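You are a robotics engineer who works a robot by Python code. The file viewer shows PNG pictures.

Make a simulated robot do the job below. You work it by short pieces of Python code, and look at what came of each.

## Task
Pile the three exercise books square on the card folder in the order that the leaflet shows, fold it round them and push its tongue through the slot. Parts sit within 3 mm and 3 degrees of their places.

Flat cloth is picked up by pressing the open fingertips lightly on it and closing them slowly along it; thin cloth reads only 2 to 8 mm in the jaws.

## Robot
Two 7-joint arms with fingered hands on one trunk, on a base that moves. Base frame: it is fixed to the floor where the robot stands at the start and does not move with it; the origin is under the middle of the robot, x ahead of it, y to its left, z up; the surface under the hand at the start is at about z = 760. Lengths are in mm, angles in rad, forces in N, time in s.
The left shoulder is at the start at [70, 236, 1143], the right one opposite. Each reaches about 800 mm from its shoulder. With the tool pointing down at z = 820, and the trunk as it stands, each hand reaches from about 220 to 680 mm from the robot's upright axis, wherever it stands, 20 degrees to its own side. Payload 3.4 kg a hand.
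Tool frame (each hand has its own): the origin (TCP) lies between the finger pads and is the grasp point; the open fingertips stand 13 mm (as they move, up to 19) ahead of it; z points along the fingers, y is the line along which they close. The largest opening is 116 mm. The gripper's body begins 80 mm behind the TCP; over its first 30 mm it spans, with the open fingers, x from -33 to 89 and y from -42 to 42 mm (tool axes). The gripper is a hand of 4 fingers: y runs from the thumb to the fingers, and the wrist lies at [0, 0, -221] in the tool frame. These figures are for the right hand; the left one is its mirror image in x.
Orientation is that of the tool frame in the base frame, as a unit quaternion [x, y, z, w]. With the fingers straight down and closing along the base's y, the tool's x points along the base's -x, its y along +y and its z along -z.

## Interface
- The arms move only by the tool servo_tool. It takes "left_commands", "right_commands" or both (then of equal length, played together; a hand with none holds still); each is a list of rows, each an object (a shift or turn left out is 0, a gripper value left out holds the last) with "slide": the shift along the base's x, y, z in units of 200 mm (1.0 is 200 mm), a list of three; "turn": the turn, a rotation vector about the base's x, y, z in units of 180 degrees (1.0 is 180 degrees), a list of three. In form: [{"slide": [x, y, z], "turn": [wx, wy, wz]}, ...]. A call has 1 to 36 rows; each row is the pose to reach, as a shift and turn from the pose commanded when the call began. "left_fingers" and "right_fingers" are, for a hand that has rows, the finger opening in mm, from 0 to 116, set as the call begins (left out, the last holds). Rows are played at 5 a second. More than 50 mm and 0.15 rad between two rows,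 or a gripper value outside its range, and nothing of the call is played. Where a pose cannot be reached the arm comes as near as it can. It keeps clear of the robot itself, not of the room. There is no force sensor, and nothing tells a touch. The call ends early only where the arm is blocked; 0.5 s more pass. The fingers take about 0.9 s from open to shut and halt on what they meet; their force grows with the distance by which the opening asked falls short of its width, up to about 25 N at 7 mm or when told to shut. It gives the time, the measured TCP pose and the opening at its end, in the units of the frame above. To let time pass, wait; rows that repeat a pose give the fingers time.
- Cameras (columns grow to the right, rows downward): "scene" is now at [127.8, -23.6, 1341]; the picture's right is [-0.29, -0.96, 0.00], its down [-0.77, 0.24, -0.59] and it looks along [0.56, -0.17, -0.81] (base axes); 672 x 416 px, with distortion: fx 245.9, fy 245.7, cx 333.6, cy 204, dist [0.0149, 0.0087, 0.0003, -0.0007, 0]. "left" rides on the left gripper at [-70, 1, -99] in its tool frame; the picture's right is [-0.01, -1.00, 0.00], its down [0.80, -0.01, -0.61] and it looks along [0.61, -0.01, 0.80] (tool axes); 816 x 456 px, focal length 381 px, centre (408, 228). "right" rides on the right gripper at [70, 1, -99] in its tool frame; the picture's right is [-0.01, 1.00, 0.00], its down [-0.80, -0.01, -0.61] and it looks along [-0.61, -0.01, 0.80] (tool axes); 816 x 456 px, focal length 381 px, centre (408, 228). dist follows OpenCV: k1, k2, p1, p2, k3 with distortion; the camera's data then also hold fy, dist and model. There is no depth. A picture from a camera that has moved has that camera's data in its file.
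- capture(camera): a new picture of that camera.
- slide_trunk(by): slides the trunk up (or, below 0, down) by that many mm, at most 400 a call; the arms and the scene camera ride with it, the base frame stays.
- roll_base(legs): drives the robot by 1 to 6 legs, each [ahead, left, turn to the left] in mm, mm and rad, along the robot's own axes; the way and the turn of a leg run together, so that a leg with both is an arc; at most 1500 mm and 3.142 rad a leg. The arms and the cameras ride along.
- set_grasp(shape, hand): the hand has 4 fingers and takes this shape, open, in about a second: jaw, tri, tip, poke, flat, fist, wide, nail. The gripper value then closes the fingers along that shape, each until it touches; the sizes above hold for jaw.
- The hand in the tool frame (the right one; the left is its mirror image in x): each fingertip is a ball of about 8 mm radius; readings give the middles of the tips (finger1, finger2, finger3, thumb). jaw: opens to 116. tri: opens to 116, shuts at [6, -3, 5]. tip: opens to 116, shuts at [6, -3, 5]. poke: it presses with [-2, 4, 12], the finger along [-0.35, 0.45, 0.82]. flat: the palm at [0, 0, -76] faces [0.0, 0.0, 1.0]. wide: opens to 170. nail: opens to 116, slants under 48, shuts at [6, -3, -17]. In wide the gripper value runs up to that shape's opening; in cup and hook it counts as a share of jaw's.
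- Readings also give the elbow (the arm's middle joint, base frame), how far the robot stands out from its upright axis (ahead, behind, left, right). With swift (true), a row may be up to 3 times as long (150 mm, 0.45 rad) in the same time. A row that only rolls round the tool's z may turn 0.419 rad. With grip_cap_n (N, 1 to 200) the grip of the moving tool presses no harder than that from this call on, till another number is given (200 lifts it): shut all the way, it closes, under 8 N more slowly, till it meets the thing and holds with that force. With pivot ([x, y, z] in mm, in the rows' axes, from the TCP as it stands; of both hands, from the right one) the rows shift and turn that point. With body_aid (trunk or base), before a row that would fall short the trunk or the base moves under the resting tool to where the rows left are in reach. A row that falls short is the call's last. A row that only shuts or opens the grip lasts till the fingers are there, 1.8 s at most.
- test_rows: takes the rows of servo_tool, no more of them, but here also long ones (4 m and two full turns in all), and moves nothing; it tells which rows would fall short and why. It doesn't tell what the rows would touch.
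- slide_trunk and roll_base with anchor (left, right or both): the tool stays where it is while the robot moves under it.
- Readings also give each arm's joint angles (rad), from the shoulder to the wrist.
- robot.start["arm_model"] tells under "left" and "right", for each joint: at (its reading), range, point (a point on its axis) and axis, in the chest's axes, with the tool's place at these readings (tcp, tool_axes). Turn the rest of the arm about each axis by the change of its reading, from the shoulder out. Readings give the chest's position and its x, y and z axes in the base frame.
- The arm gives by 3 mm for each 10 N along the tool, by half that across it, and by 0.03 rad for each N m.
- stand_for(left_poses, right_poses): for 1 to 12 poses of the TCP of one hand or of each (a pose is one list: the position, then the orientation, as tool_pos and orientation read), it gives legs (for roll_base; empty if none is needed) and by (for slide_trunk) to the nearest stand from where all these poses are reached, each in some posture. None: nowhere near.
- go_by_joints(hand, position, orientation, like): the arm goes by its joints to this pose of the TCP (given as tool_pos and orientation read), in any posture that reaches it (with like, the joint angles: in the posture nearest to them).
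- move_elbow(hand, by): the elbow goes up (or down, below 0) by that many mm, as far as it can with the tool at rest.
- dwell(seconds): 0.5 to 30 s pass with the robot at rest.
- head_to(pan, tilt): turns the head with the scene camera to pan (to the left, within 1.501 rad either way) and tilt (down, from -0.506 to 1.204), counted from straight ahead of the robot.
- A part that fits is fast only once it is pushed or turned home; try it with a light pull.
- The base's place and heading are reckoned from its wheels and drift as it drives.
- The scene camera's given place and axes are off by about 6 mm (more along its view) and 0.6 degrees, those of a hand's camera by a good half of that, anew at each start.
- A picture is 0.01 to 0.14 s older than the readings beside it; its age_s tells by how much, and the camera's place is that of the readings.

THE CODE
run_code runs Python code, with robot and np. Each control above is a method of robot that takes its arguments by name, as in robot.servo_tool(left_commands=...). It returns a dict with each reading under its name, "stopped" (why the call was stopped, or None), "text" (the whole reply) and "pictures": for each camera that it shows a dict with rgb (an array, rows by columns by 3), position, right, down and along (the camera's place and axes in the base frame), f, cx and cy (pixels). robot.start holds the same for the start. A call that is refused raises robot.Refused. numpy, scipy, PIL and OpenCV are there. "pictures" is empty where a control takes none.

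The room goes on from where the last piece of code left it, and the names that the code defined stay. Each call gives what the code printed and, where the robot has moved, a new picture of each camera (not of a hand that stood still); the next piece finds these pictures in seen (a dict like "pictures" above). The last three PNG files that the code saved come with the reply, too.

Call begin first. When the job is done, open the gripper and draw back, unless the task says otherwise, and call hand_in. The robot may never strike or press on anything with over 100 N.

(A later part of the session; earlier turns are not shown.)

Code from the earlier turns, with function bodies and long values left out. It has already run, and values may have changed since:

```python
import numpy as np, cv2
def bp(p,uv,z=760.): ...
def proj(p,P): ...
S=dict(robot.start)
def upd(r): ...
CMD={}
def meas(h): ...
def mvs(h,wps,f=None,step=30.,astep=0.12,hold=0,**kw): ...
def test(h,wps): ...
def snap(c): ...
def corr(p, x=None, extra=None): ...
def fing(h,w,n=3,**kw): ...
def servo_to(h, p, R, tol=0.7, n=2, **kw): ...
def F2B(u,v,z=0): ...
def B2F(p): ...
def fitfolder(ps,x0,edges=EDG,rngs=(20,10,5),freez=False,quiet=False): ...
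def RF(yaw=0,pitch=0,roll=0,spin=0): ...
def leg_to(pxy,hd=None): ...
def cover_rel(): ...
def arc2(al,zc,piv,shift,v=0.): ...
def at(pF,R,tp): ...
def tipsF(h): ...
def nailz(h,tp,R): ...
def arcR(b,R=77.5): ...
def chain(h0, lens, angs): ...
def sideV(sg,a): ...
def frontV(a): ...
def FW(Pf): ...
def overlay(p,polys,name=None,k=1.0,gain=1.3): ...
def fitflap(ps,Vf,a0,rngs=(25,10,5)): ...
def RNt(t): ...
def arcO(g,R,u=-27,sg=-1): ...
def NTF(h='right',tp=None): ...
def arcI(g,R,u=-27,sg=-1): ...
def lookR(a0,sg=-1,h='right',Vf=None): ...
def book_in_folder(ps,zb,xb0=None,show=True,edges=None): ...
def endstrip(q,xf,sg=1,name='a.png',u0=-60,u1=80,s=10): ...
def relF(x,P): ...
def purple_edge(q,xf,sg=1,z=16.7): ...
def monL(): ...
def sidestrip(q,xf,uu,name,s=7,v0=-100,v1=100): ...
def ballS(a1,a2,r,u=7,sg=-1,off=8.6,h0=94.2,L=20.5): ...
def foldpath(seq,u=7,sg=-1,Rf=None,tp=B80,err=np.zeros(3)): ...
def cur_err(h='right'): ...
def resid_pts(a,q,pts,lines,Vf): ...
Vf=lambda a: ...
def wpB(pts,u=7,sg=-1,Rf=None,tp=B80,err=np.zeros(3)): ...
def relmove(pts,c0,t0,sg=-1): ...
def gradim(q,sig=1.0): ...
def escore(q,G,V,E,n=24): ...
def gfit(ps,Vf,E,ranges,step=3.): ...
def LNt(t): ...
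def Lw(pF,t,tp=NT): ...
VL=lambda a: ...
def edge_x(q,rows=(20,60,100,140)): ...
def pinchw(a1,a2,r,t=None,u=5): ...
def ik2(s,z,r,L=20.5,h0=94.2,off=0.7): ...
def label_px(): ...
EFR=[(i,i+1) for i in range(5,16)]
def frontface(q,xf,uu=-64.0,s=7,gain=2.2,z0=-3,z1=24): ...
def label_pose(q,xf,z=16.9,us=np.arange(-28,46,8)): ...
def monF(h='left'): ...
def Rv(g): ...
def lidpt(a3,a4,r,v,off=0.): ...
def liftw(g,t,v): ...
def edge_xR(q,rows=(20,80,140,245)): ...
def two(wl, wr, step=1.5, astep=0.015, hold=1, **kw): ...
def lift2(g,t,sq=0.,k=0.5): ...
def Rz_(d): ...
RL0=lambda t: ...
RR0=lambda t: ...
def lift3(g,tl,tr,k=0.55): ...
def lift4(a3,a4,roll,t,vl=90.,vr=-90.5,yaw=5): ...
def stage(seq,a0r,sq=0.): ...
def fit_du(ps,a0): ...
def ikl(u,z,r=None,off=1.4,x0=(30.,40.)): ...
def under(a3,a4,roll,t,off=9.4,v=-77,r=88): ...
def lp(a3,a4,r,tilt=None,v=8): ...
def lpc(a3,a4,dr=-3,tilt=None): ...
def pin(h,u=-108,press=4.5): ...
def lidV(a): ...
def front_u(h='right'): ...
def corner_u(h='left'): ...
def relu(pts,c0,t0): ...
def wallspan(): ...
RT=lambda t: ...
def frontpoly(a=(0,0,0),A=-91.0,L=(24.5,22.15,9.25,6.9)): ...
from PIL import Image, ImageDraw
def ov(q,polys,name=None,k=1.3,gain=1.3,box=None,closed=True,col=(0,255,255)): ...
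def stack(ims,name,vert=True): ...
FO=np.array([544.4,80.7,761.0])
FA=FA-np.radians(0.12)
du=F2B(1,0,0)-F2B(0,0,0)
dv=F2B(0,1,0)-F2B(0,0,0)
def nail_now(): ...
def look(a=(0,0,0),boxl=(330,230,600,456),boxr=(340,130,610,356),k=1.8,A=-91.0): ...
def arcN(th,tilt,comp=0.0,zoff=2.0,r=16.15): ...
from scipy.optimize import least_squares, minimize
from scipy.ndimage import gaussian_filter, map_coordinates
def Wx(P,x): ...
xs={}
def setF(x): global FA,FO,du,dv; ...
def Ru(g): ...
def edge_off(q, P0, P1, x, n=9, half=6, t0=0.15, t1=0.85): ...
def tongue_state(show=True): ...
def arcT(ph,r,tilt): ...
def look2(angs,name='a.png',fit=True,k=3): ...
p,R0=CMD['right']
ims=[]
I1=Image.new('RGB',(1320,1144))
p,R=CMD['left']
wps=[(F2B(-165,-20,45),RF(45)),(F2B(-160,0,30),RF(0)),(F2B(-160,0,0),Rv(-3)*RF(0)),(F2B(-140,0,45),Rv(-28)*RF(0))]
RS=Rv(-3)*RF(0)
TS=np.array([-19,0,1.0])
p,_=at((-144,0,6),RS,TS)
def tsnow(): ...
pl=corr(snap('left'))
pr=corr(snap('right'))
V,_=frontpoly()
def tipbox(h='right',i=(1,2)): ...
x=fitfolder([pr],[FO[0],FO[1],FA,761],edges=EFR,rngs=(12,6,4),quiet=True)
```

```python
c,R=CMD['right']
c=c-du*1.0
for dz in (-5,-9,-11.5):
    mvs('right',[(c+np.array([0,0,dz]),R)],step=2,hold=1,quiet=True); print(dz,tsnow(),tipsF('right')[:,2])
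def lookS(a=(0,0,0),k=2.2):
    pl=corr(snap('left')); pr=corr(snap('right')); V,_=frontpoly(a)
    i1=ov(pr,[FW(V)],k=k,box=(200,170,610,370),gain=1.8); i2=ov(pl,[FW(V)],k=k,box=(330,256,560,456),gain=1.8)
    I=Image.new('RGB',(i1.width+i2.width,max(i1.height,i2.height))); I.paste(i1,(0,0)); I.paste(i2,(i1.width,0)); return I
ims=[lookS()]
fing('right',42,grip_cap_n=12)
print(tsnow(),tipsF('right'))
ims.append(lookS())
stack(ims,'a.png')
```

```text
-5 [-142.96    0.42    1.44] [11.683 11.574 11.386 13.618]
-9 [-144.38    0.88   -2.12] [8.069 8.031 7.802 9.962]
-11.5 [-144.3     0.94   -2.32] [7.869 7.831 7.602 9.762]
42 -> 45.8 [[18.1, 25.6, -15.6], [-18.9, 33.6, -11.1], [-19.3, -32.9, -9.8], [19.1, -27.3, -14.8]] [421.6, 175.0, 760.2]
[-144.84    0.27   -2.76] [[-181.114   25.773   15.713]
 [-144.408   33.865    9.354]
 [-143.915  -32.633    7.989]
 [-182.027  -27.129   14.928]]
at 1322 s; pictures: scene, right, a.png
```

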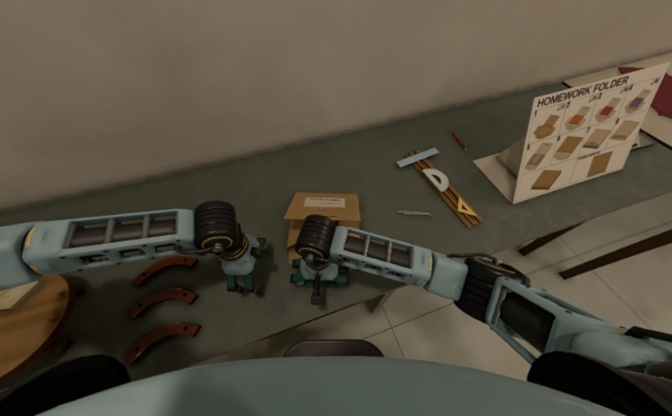

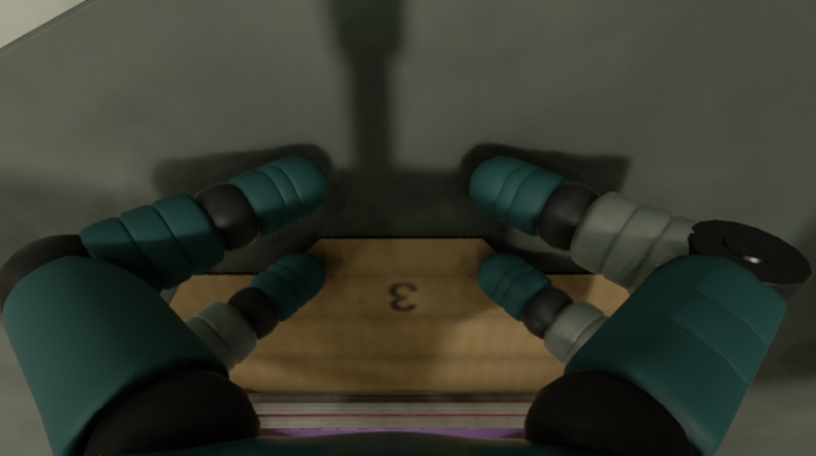

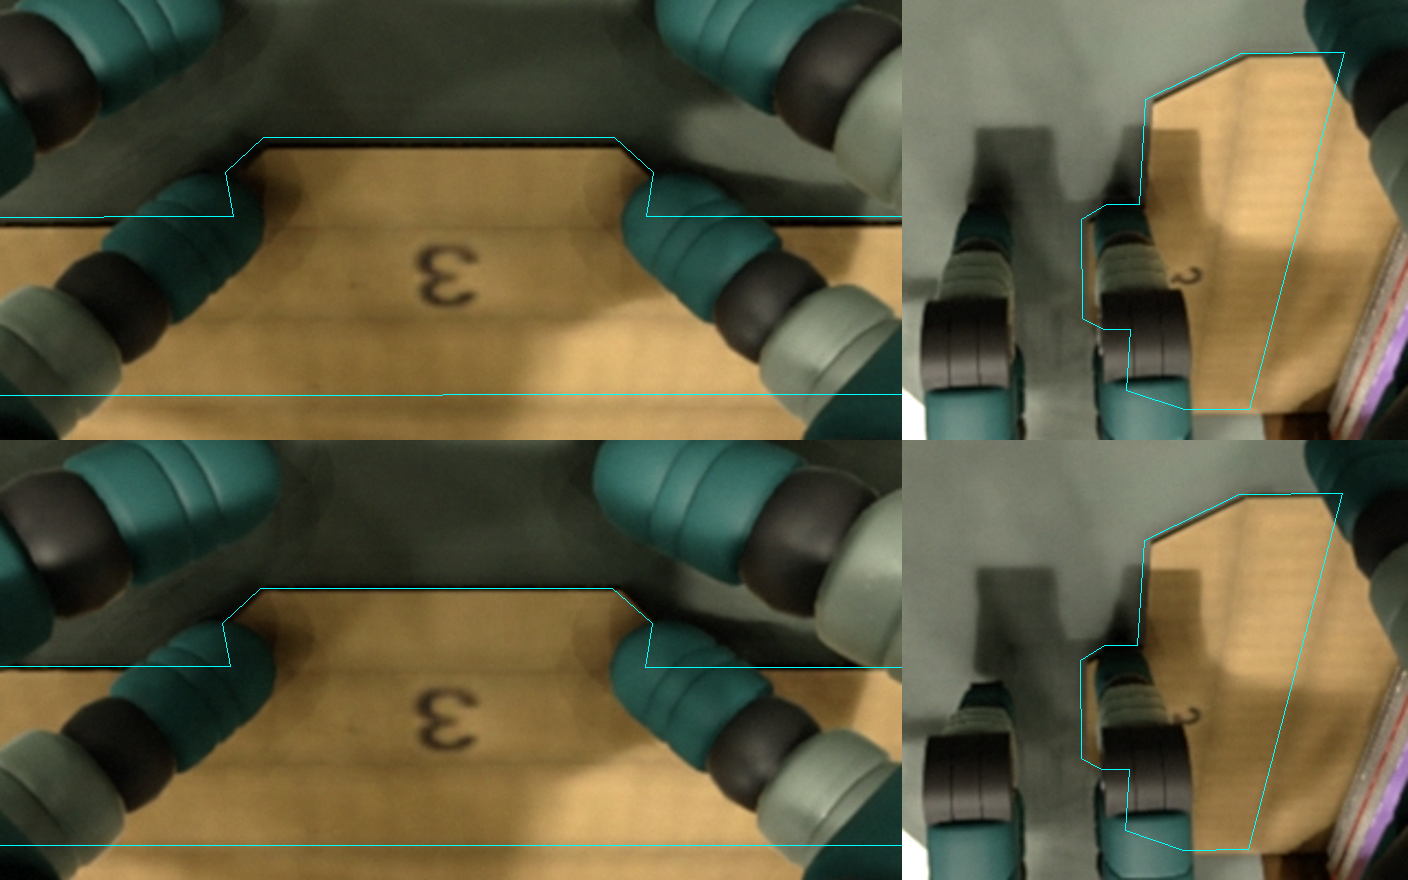

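```python
cS,_=CMD['right']
TS2=np.array([-19,0,-0.3])
pS0=B2F(cS+RS.apply(TS2)); print('cmd pinch',pS0, 'meas',B2F(meas('right')[0]+meas('right')[1].apply(TS2)))
def arcS(ph,lam,r=53.4):
    t=np.radians(ph); R=Rv(-lam)*RF(0)
    return at((pS0[0]+53.5-r*np.cos(t),pS0[1],-1.4+r*np.sin(t)),R,TS2)
print(test('right',[arcS(18,12),arcS(34,25),arcS(50,35,52.5)]))
mvs('right',[arcS(2,3),arcS(10,7),arcS(18,12)],step=1.5,astep=0.02,hold=1,quiet=True)
print(tsnow(),tipsF('right'))
stack([lookS((14,7,3))],'a.png')
```

```text
cmd pinch [-142.401    0.851   -2.709] meas [-144.774    0.272   -1.461]
every row is in reach
right fingertips at the last pose, as now bent (base frame): [[450.0, 186.0, 833.0], [477.0, 175.0, 808.0], [439.0, 121.0, 807.0], [419.0, 143.0, 832.0]]
[-142.44   -0.03   13.15] [[-175.385   25.385   37.153]
 [-140.291   33.371   24.031]
 [-139.726  -32.927   23.631]
 [-176.263  -27.52    36.544]]
at 1326 s; pictures: scene, right, a.png
```

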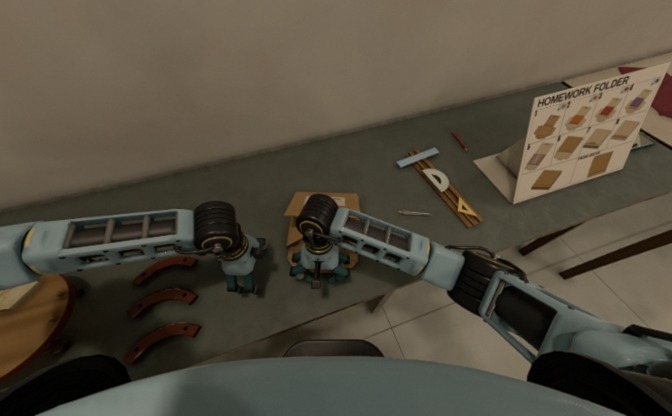

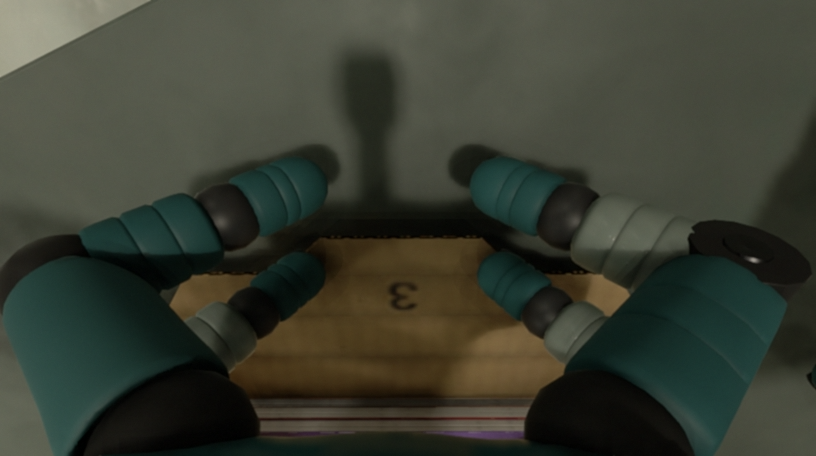

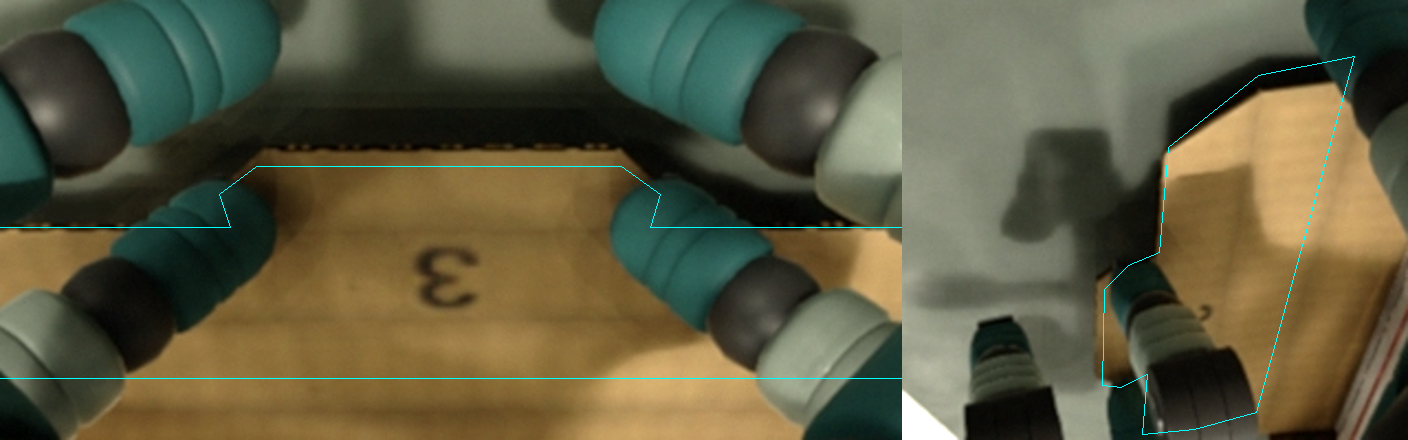

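```python
Rside=Ru(0)*RT(0)
def Rlean(g):  # lean the left wrist towards +v by g degrees
    return Ru(-g)*RT(0)
print(Rlean(20).as_matrix()[:,2]@dv)
wps=[(F2B(-105,165,45),Rlean(25))]
print(test('left',wps))
mvs('left',wps,f=110,step=15,astep=0.1,hold=2)
pl=corr(snap('left')); pr=corr(snap('right'))
V,_=frontpoly((0,0,0))
ov(pl,[FW(V),FW(frontpoly((14,7,3))[0])],k=3,box=(220,130,640,400),gain=1.6,name='a.png')
```

```text
-0.3420201433256791
every row is in reach
left fingertips at the last pose, as now bent (base frame): [[533.0, 313.0, 794.0], [514.0, 285.0, 811.0], [592.0, 230.0, 810.0], [612.0, 258.0, 795.0]]
left at [563.1 273.1 806.7] err [-1.9 -2.1  0.7] rot err [-0.1  0.1  0.3] w 109.2 t 1328.3
at 1328 s; pictures: scene, left, a.png
```

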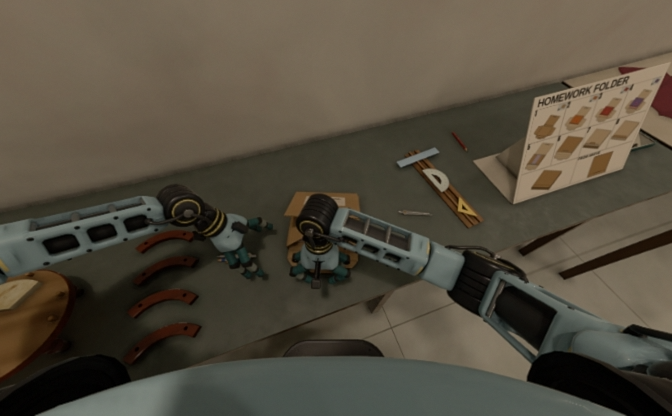

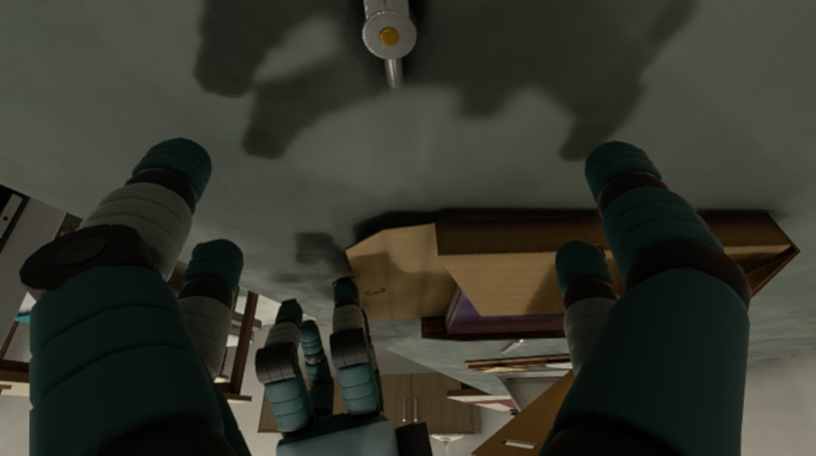

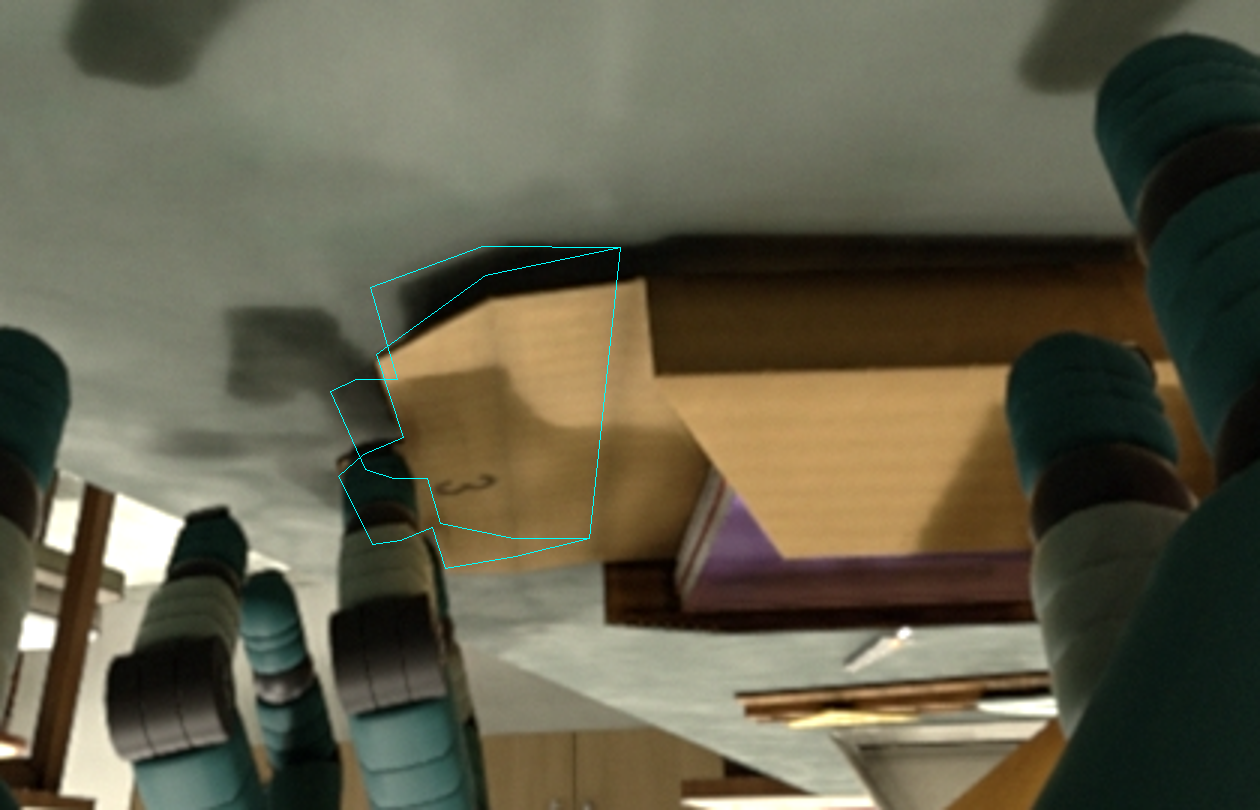

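```python
RLp=Rlean(22)
BP=np.array([-19,28,5.0])   # ball on the +v side, -u side (jaw 40)
print(RLp.apply(BP)@du,RLp.apply(BP)@dv,RLp.apply(BP)[2])
def lidball(g,r=112,v=66,off=8.7):
    t=np.radians(g); f=g/32.0
    hu,hz=93+5.5*f,22-1.3*f
    return (hu-r*np.cos(t)+off*np.sin(t),v,hz+r*np.sin(t)+off*np.cos(t))
wps=[(F2B(-80,185,120),RLp),at((25,150,135),RLp,BP),at((18,66,115),RLp,BP)]
print(test('left',wps+[at(lidball(32),RLp,BP),at(lidball(0),RLp,BP)]))
mvs('left',wps,f=40,step=18,astep=0.1,hold=2)
print(tipsF('left'))
pl=corr(snap('left'))
ov(pl,[FW(lidV([70,78]))],k=1.3,gain=1.3,name='a.png')
```

```text
-28.000000000000334 15.743460269689468 -11.753444547736667
every row is in reach
left fingertips at the last pose, as now bent (base frame): [[548.0, 162.0, 792.0], [528.0, 134.0, 808.0], [631.0, 61.0, 807.0], [651.0, 90.0, 792.0]]
left at [618.5  90.8 888. ] err [-3.  -3.4  0.2] rot err [0.1 0.1 0.6] w 40.1 t 1332.6
[[ 17.199  61.797 115.3  ]
 [ 17.809  26.12  129.222]
 [ 72.905  26.794 129.052]
 [ 73.598  62.283 115.962]]
at 1333 s; pictures: scene, left, a.png
```

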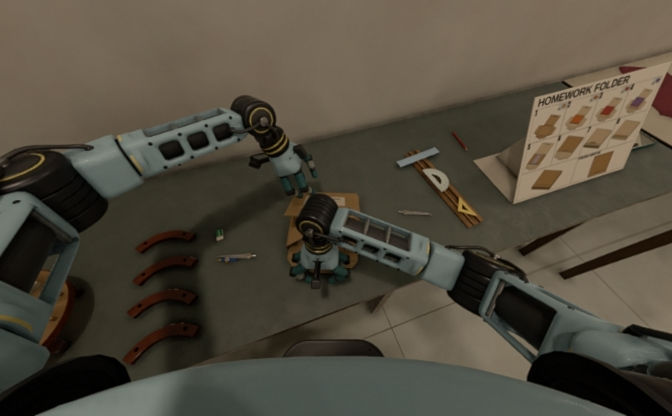

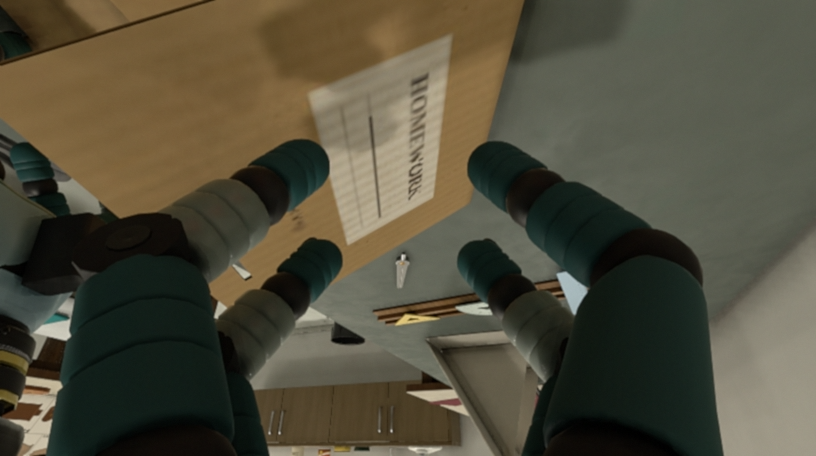

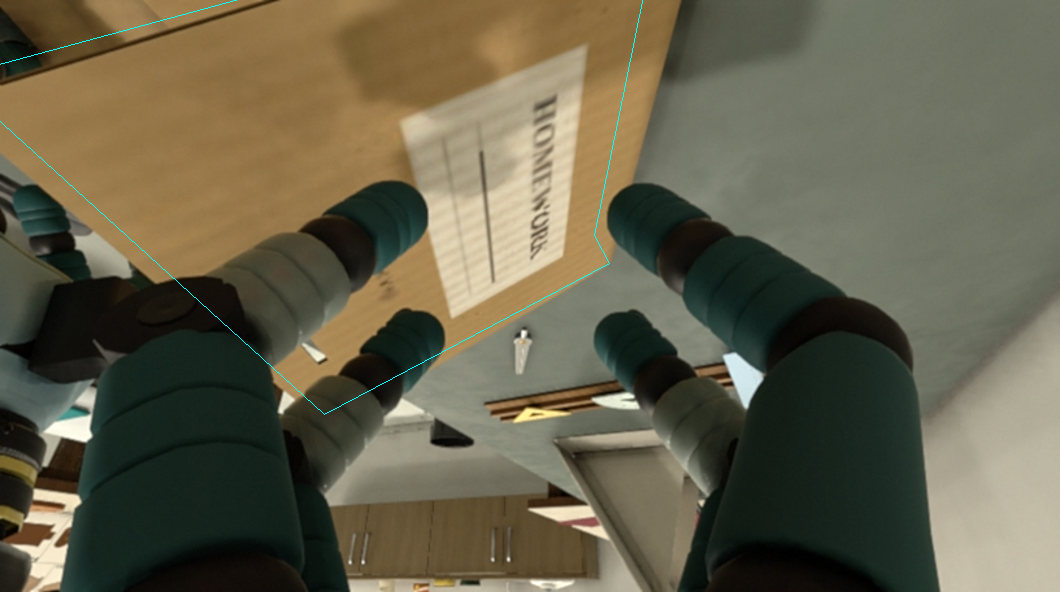

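```python
e=np.array([0,3.0,0])
def LB(g,dz=0): 
    a=np.array(lidball(g))+e+np.array([0,0,dz]); return at(a,RLp,BP)
mvs('left',[LB(36),LB(28),LB(20),LB(12)],step=4,hold=1,quiet=True)
print(tipsF('left')[[0,3]])
pr1=corr(snap('right'))
mvs('left',[LB(6),LB(1.5)],step=2.5,hold=1,quiet=True)
print(tipsF('left')[[0,3]])
for dz in (0,-2.5):
    mvs('left',[LB(0,dz)],step=1.5,hold=1,quiet=True); print(dz,tipsF('left')[[0,3]])
print(tsnow(),S['right_fingertips'])
```

```text
[[-13.117  67.85   53.5  ]
 [ 43.282  68.335  54.162]]
[[-16.89   66.317  35.548]
 [ 39.513  66.676  36.081]]
0 [[-16.769  66.746  33.861]
 [ 39.632  67.203  34.374]]
-2.5 [[-18.328  66.46   33.567]
 [ 38.369  66.989  33.6  ]]
[-141.27   -1.07   12.45] [[18.1, 25.6, -15.6], [-19.0, 33.4, -10.1], [-19.3, -32.9, -9.8], [19.1, -27.3, -14.8]]
at 1341 s; pictures: scene, left
```

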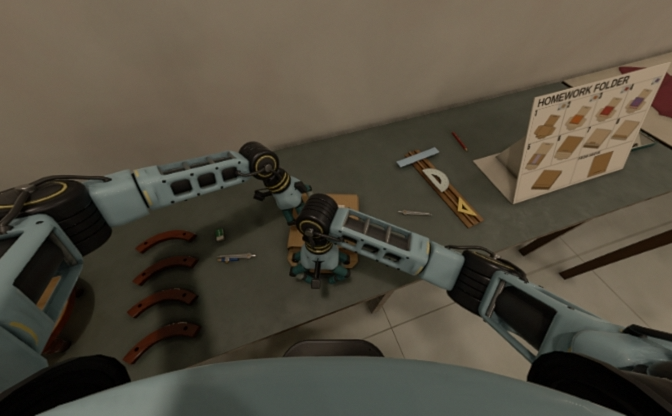

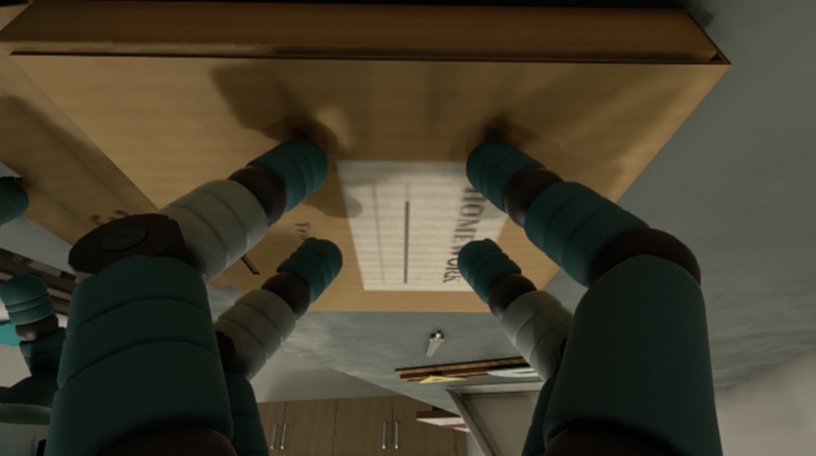

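```python
pr=corr(snap('right'))
ims=[ov(pr,[FW(frontpoly((14,4,-8))[0])],k=1.3,gain=1.6,box=(100,100,716,456))]
mvs('right',[arcS(26,19),arcS(34,26,53.2)],step=1.2,astep=0.02,hold=1,quiet=True)
print(tsnow(),S['right_fingertips'])
pr=corr(snap('right')); pl=corr(snap('left'))
ims.append(ov(pr,[FW(frontpoly((30,6,-12))[0])],k=1.3,gain=1.6,box=(100,100,716,456)))
stack(ims,'a.png')
ov(pl,[FW(frontpoly((30,6,-12))[0])],k=1.3,gain=1.6,name='b.png')
```

```text
[-136.8     0.39   26.14] [[18.1, 25.6, -15.6], [-19.0, 33.4, -10.1], [-19.3, -32.9, -9.8], [19.1, -27.3, -14.8]]
at 1345 s; pictures: scene, right, a.png, b.png
```

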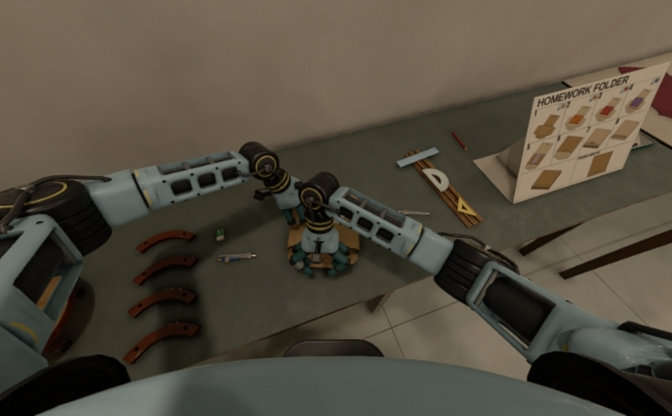

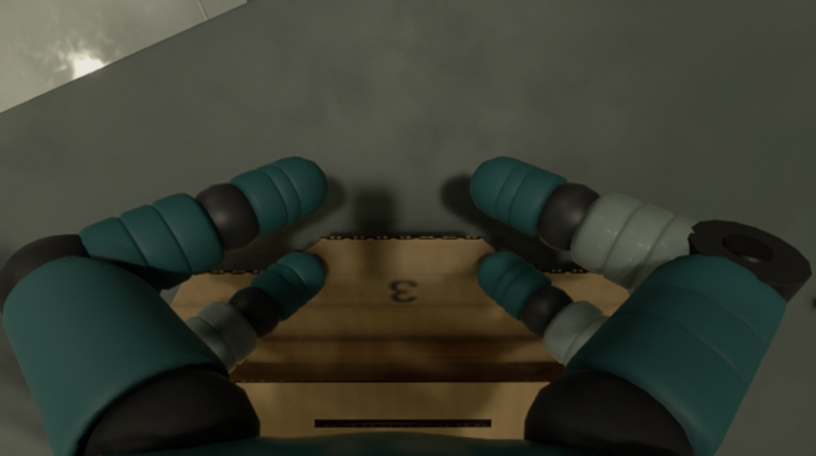

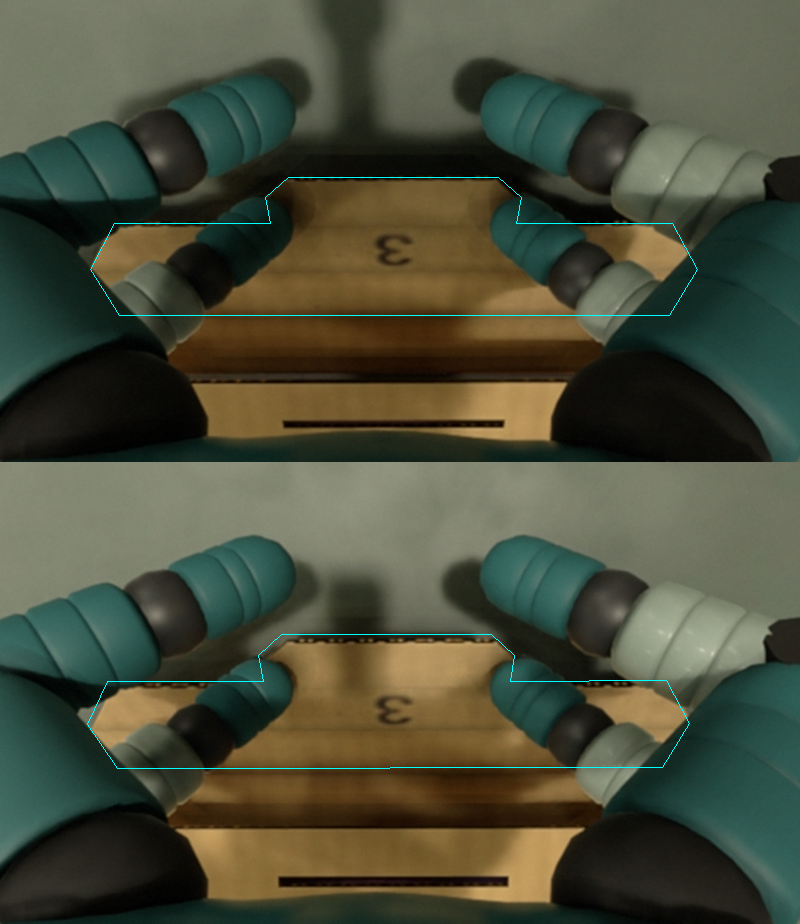

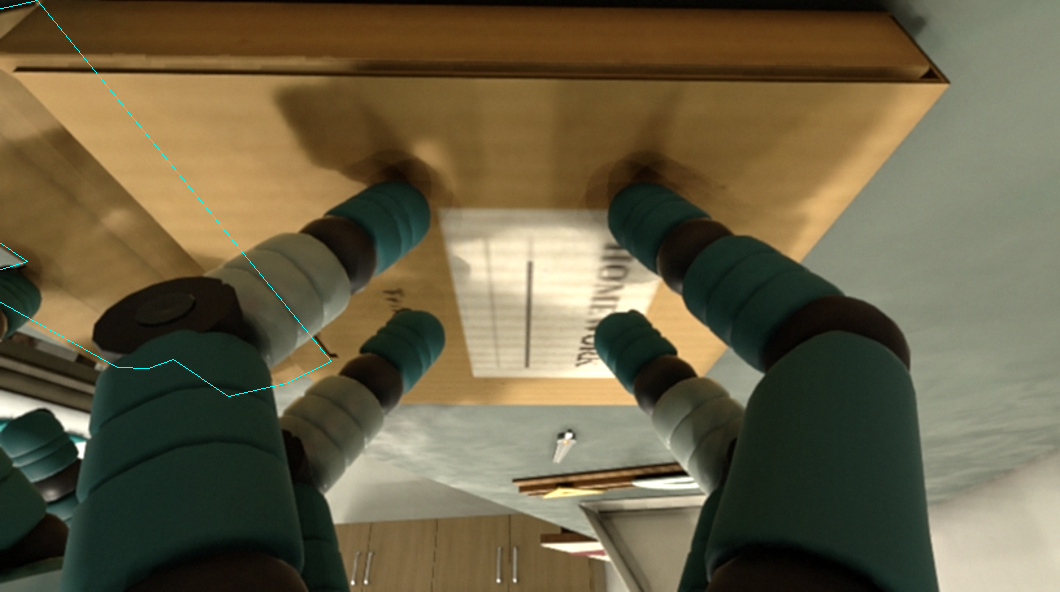

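```python
mvs('right',[arcS(41,30,53.0),arcS(47,32,52.8)],step=1.0,astep=0.02,hold=1,quiet=True)
print(tsnow(),S['right_fingertips'])
pr=corr(snap('right'))
ims=[ov(pr,[FW(frontpoly((42,8,-15))[0])],k=1.3,gain=1.6,box=(100,100,716,456))]
robot.dwell(seconds=10)
fing('right',64,grip_cap_n=200)
pr=corr(snap('right')); pl=corr(snap('left'))
ims.append(ov(pr,[FW(frontpoly((25,3,-5))[0])],k=1.3,gain=1.6,box=(100,100,716,456)))
stack(ims,'a.png')
```

```text
[-128.25   -0.55   34.79] [[18.1, 25.6, -15.6], [-19.0, 33.4, -10.1], [-19.3, -32.9, -9.8], [19.1, -27.3, -14.8]]
64 -> 63.9 [[18.6, 39.6, -2.8], [-18.9, 31.6, -3.6], [-19.4, -31.7, -1.5], [18.9, -40.6, -2.8]] [437.4, 163.4, 808.5]
at 1360 s; pictures: scene, right, a.png
```

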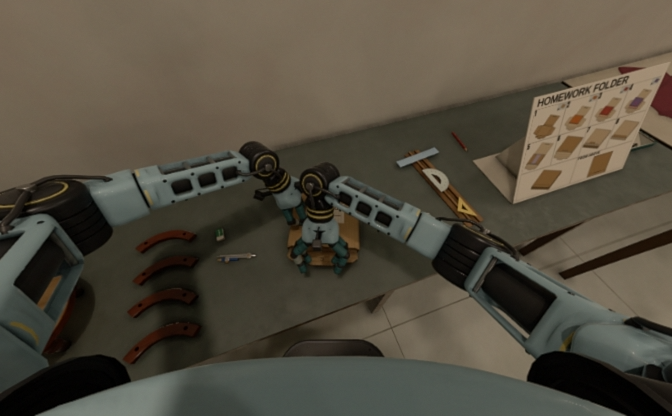

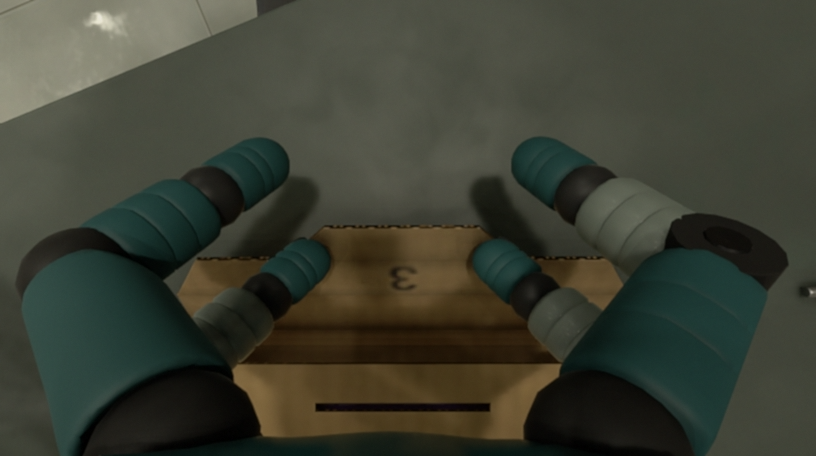

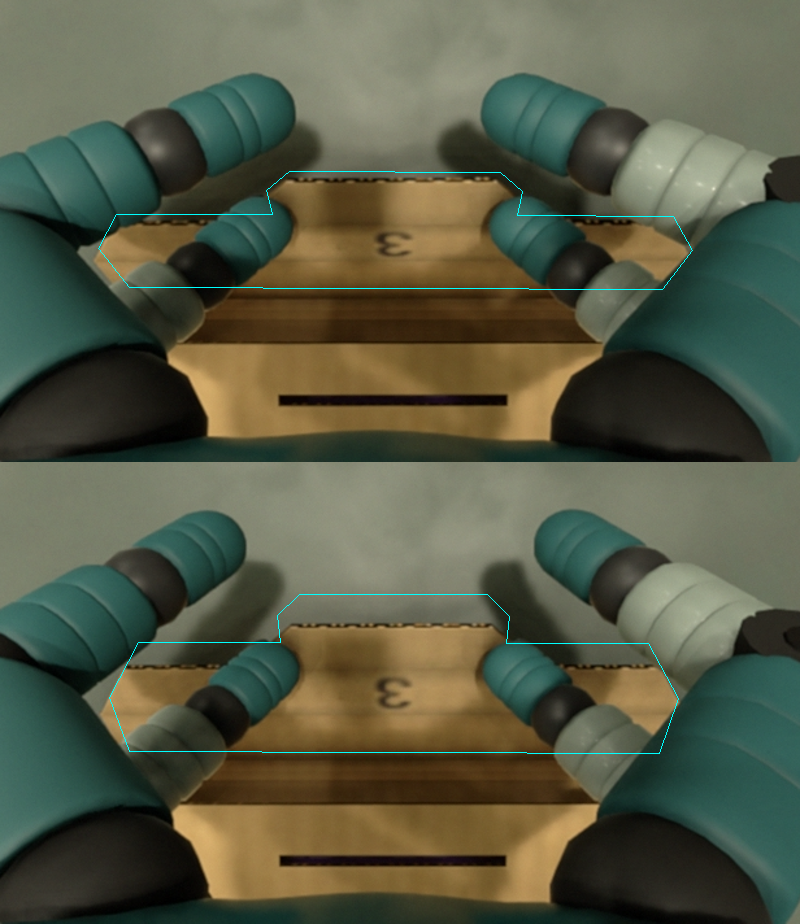

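```python
r=robot.dwell(seconds=1.0); upd(r); print(S['right_fingertips'],S['right_gripper_width'])
pr=corr(snap('right')); ims=[ov(pr,[],k=3,gain=1.6,box=(220,190,590,340))]
fing('right',72)
pr=corr(snap('right')); ims.append(ov(pr,[],k=3,gain=1.6,box=(220,190,590,340)))
stack(ims,'a.png')
```

```text
[[18.6, 39.6, -2.8], [-17.8, 38.9, -3.1], [-18.9, -38.5, -3.2], [18.9, -40.6, -2.8]] 63.8
72 -> 72.0 [[19.1, 44.3, 4.2], [-20.0, 43.8, 5.0], [-18.6, -43.6, 4.5], [20.0, -44.0, 4.3]] [438.4, 163.6, 807.0]
at 1363 s; pictures: scene, right, a.png
```

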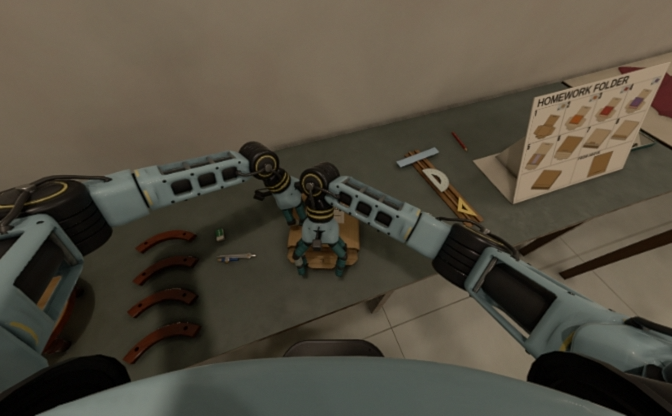

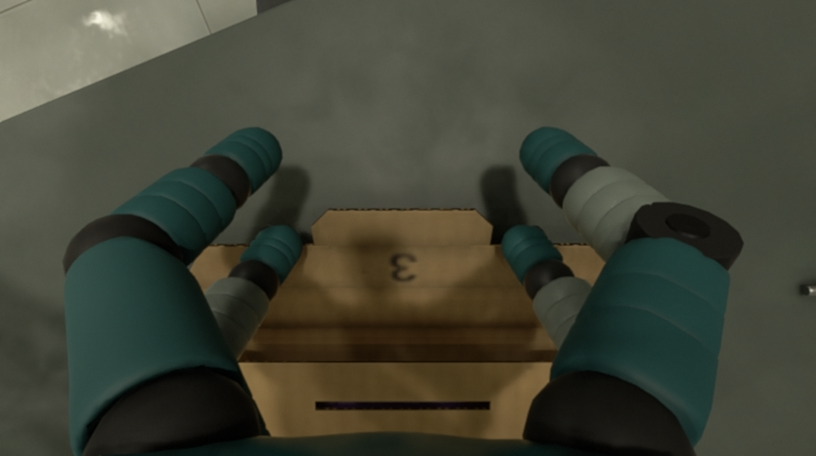

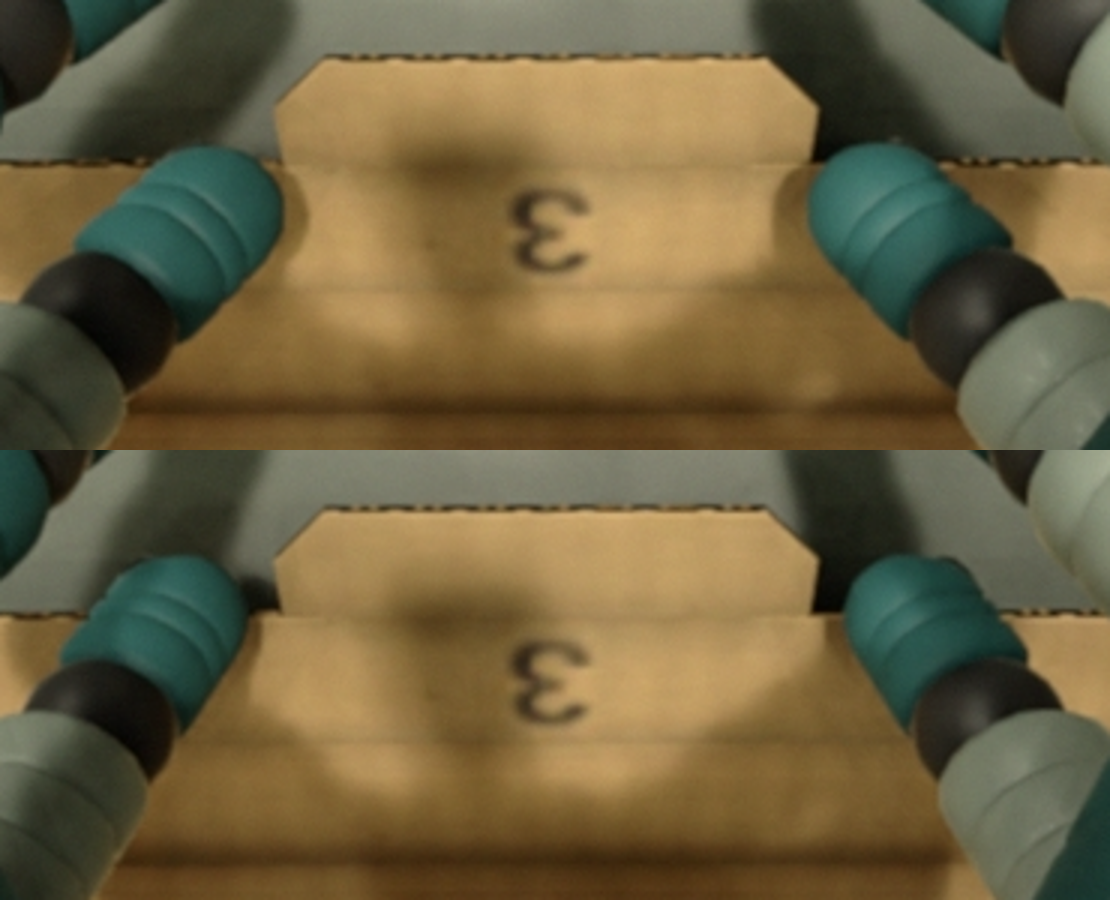

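```python
def cropuv(pts,k,x0,y0): return np.array(pts,float)/k+np.array([x0,y0])-0.5
uvp=cropuv([(327,60),(768,60),(276,108),(819,108),(283,167),(813,167)],3,220,190)
idx=[6,5,7,4,8,3]
def res(a):
    V,P=frontpoly(a[:3]); V=V+np.array([a[3],a[4],0])
    r=(proj(pr,FW(V[idx]))-uvp).ravel()
    mid=proj(pr,FW(np.array([[P[1][0]+a[3],0,P[1][1]],[P[0][0]+a[3],0,P[0][1]]])))[:,1]
    return np.r_[r,mid-(np.array([292,412])/3+190-0.5)]
s=least_squares(res,[25,3,0,0,0]); print(s.x.round(1),s.fun.round(1)); print(frontpoly(s.x[:3])[1].round(1))
# slot and lid front edge
for nm,uv in (('slot',[(316,402),(490,402),(316,409.5),(490,409.5)]),('lid edge',[(300,362),(500,362)])):
    print(nm,[B2F(bp(pr,np.array(a,float),761+23.6)).round(1).tolist() for a in uv])
```

```text
[28.6  0.6 -2.9  2.2 -0.1] [-0.3 -0.2  0.2  0.2  0.3 -0.3 -0.2  0.1  0.8  0.1 -0.7  0.5  0.  -0.6]
[[ -91.     0. ]
 [-112.5   11.7]
 [-131.8   22.6]
 [-140.1   26.7]
 [-146.3   29.8]]
slot [[-65.5, -35.1, 23.6], [-65.7, 35.7, 23.6], [-62.2, -35.1, 23.6], [-62.5, 35.8, 23.6]]
lid edge [[-82.3, -41.2, 23.6], [-82.6, 39.4, 23.6]]
at 1363 s; pictures: none, as the robot has not moved
```

```python
p,R=CMD['right']
zax=R.as_matrix()[:,2]
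mvs('right',[(p-zax*22,R),(F2B(-160,-10,72),Rv(-5)*RF(10))],step=8,astep=0.08,hold=0,quiet=True)
mvs('right',[(F2B(-165,-35,72),RF(50)),(F2B(-160,-35,72),RT(15))],step=15,astep=0.13,hold=1,quiet=True)
fing('right',40)
mvs('left',[LB(3),LB(12),LB(22),LB(32),LB(40)],step=4,hold=0,quiet=True)
mvs('left',[at((20,150,135),RLp,BP),(F2B(-80,185,120),RT(0)),(F2B(-165,130,75),RT(-3))],f=80,step=22,astep=0.12,hold=0,quiet=True)
mvs('left',[(F2B(-168,70,55),RT(-3))],step=15,hold=2)
pl=corr(snap('left')); pr=corr(snap('right'))
stack([ov(pl,[FW(frontpoly((28,0,-3))[0])],k=1.2),ov(pr,[FW(frontpoly((28,0,-3))[0])],k=1.2)],'a.png')
```

```text
40 -> 39.9 [[18.5, 25.3, -15.8], [-18.8, 26.3, -16.7], [-19.4, -25.3, -15.7], [19.8, -25.9, -15.8]] [401.8, 145.4, 832.7]
left at [457.4 232.4 816.5] err [-1.2 -1.9  0.5] rot err [-0.  -0.3  0.3] w 80.5 t 1381.7
at 1382 s; pictures: scene, right, left, a.png
```

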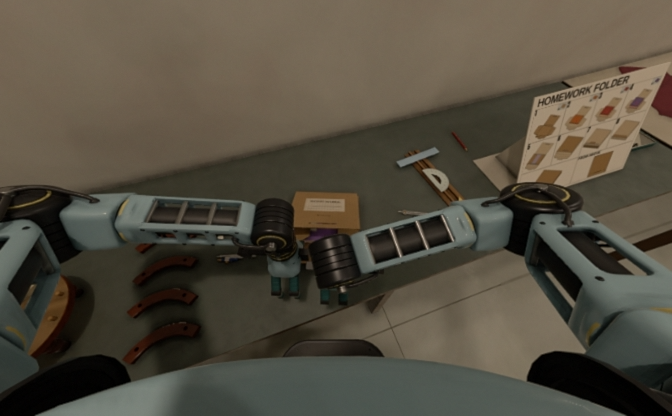

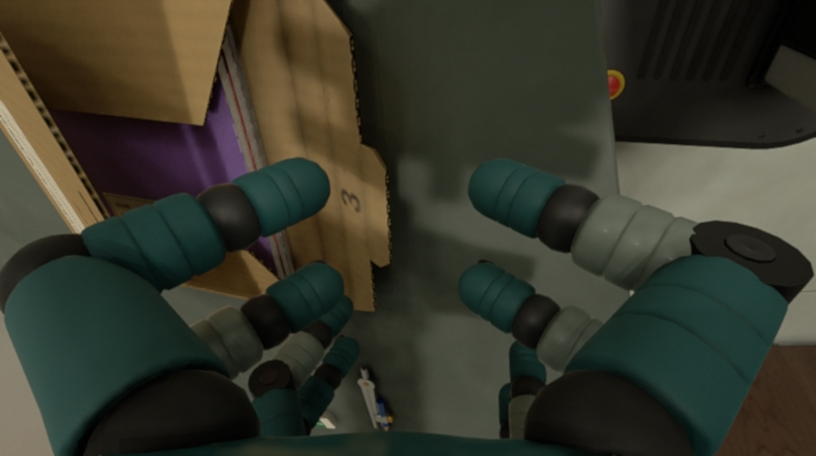

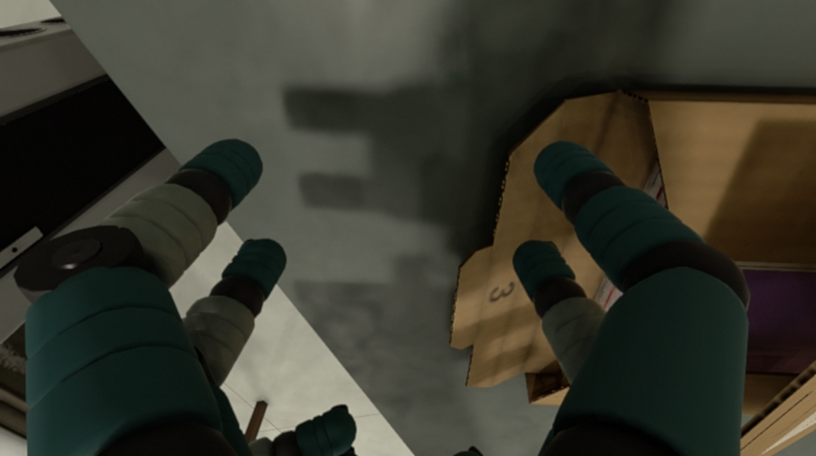

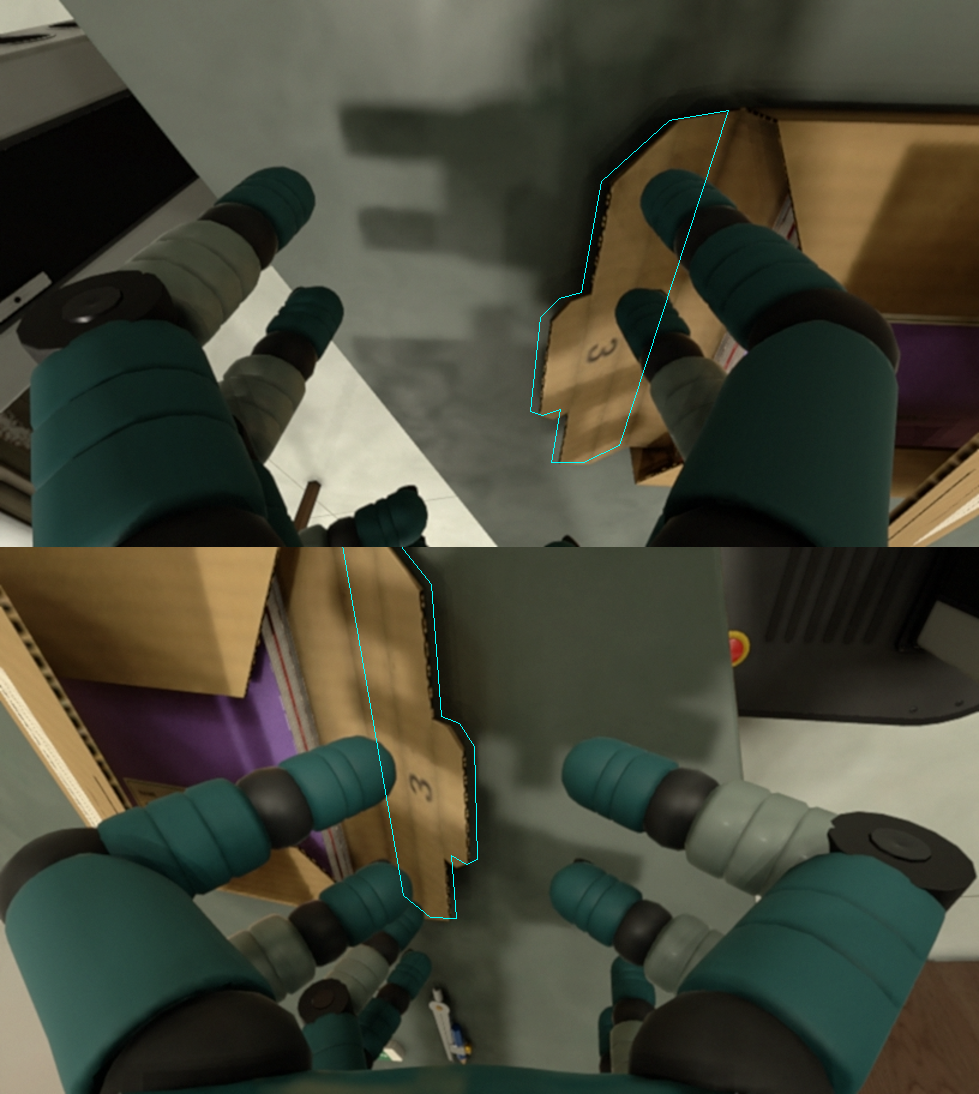

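```python
def xF(d):  # folder pose from offsets (du,dv,dyaw deg)
    p=F2B(d[0],d[1],0); return [p[0],p[1],FA+np.radians(d[2])]
def efit(qs,Vfun,x0,edges,sig,rngs=(14,8,4,3),quiet=False):
    x0=np.array(x0,float); x=x0.copy(); sig=np.array(sig,float)
    chs=[]
    for q in qs:
        I=q['rgb'].astype(float); chs.append((gaussian_filter(I[...,0]-I[...,2],0.8),gaussian_filter(I[...,1]-I[...,0],0.8)))
    for rg in rngs:
        obs=[]
        Vw=Vfun(x)
        for iq,q in enumerate(qs):
            ch,tl=chs[iq]; H,W=ch.shape
            E=edges[iq] if isinstance(edges,tuple) else edges
            for (i,j) in E:
                a,b=proj(q,Vw[[i,j]]); L=np.linalg.norm(b-a)
                if L<4 or L>2000: continue
                t=(b-a)/L; nn=np.array([-t[1],t[0]])
                for f in np.linspace(0.12,0.88,max(2,int(L/7))):
                    c_=proj(q,np.array([Vw[i]+(Vw[j]-Vw[i])*f]))[0]
                    ss=np.arange(-rg-2,rg+2.01,0.25); pts=c_+ss[:,None]*nn
                    if pts[:,0].min()<1 or pts[:,1].min()<1 or pts[:,0].max()>W-2 or pts[:,1].max()>H-2: continue
                    pv=map_coordinates(ch,[pts[:,1],pts[:,0]],order=1); tv=map_coordinates(tl,[pts[:,1],pts[:,0]],order=1)
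                    g=np.abs(np.gradient(pv))*4; g[:8]=0; g[-8:]=0
                    k=int(np.argmax(g))
                    if g[k]<6 or tv[max(0,k-10):k+11].max()>9: continue
                    obs.append((iq,i,j,f,pts[k],nn))
        def res(y):
            Vw=Vfun(y); r=[]
            for iq,q in enumerate(qs):
                o=[o_ for o_ in obs if o_[0]==iq]
                if not o: continue
                Pw=np.array([Vw[o_[1]]+(Vw[o_[2]]-Vw[o_[1]])*o_[3] for o_ in o])
                r.append(((proj(q,Pw)-np.array([o_[4] for o_ in o]))*np.array([o_[5] for o_ in o])).sum(1))
            return np.concatenate(r+[(y-x0)/sig])
        s=least_squares(res,x,loss='soft_l1',f_scale=0.7,x_scale=sig); x=s.x
    if not quiet: print('efit',x.round(1),'n',len(obs),'med',np.median(np.abs(s.fun[:len(obs)])).round(2))
    return x
EP=[(0,1),(1,2),(2,3),(3,4),(4,5),(5,6),(6,7),(7,8),(8,9),(9,10),(10,11)]
def Vfront(y): return Wx(frontpoly(y[:3])[0],xF(y[3:6]))
yl=efit([pl],Vfront,[28,0,-3,3,0,0],EP,[10,10,10,5,5,2])
yr=efit([pr],Vfront,[28,0,-3,3,0,0],EP,[10,10,10,5,5,2])
y=efit([pl,pr],Vfront,[28,0,-3,3,0,0],EP,[10,10,10,5,5,2])
L1=[Wx(lidV(a),xF(y[3:6])) for a in ([75,80],[78,84])]
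stack([ov(pl,[Vfront(y)]+L1,k=1.2),ov(pr,[Vfront(y)]+L1,k=1.2)],'a.png')
print([lidV(a)[2].round(0) for a in ([75,80],[78,84])])
```

```text
efit [29.4  0.3 -0.8  2.8  0.9  0.4] n 62 med 0.44
efit [31.9 -2.  -1.6  1.5  0.8  0.3] n 49 med 0.48
efit [30.1 -0.6 -0.9  2.5  0.8  0.3] n 111 med 0.49
[array([-63.,  94.,  96.]), array([-72.,  94.,  76.])]
at 1382 s; pictures: a.png
```

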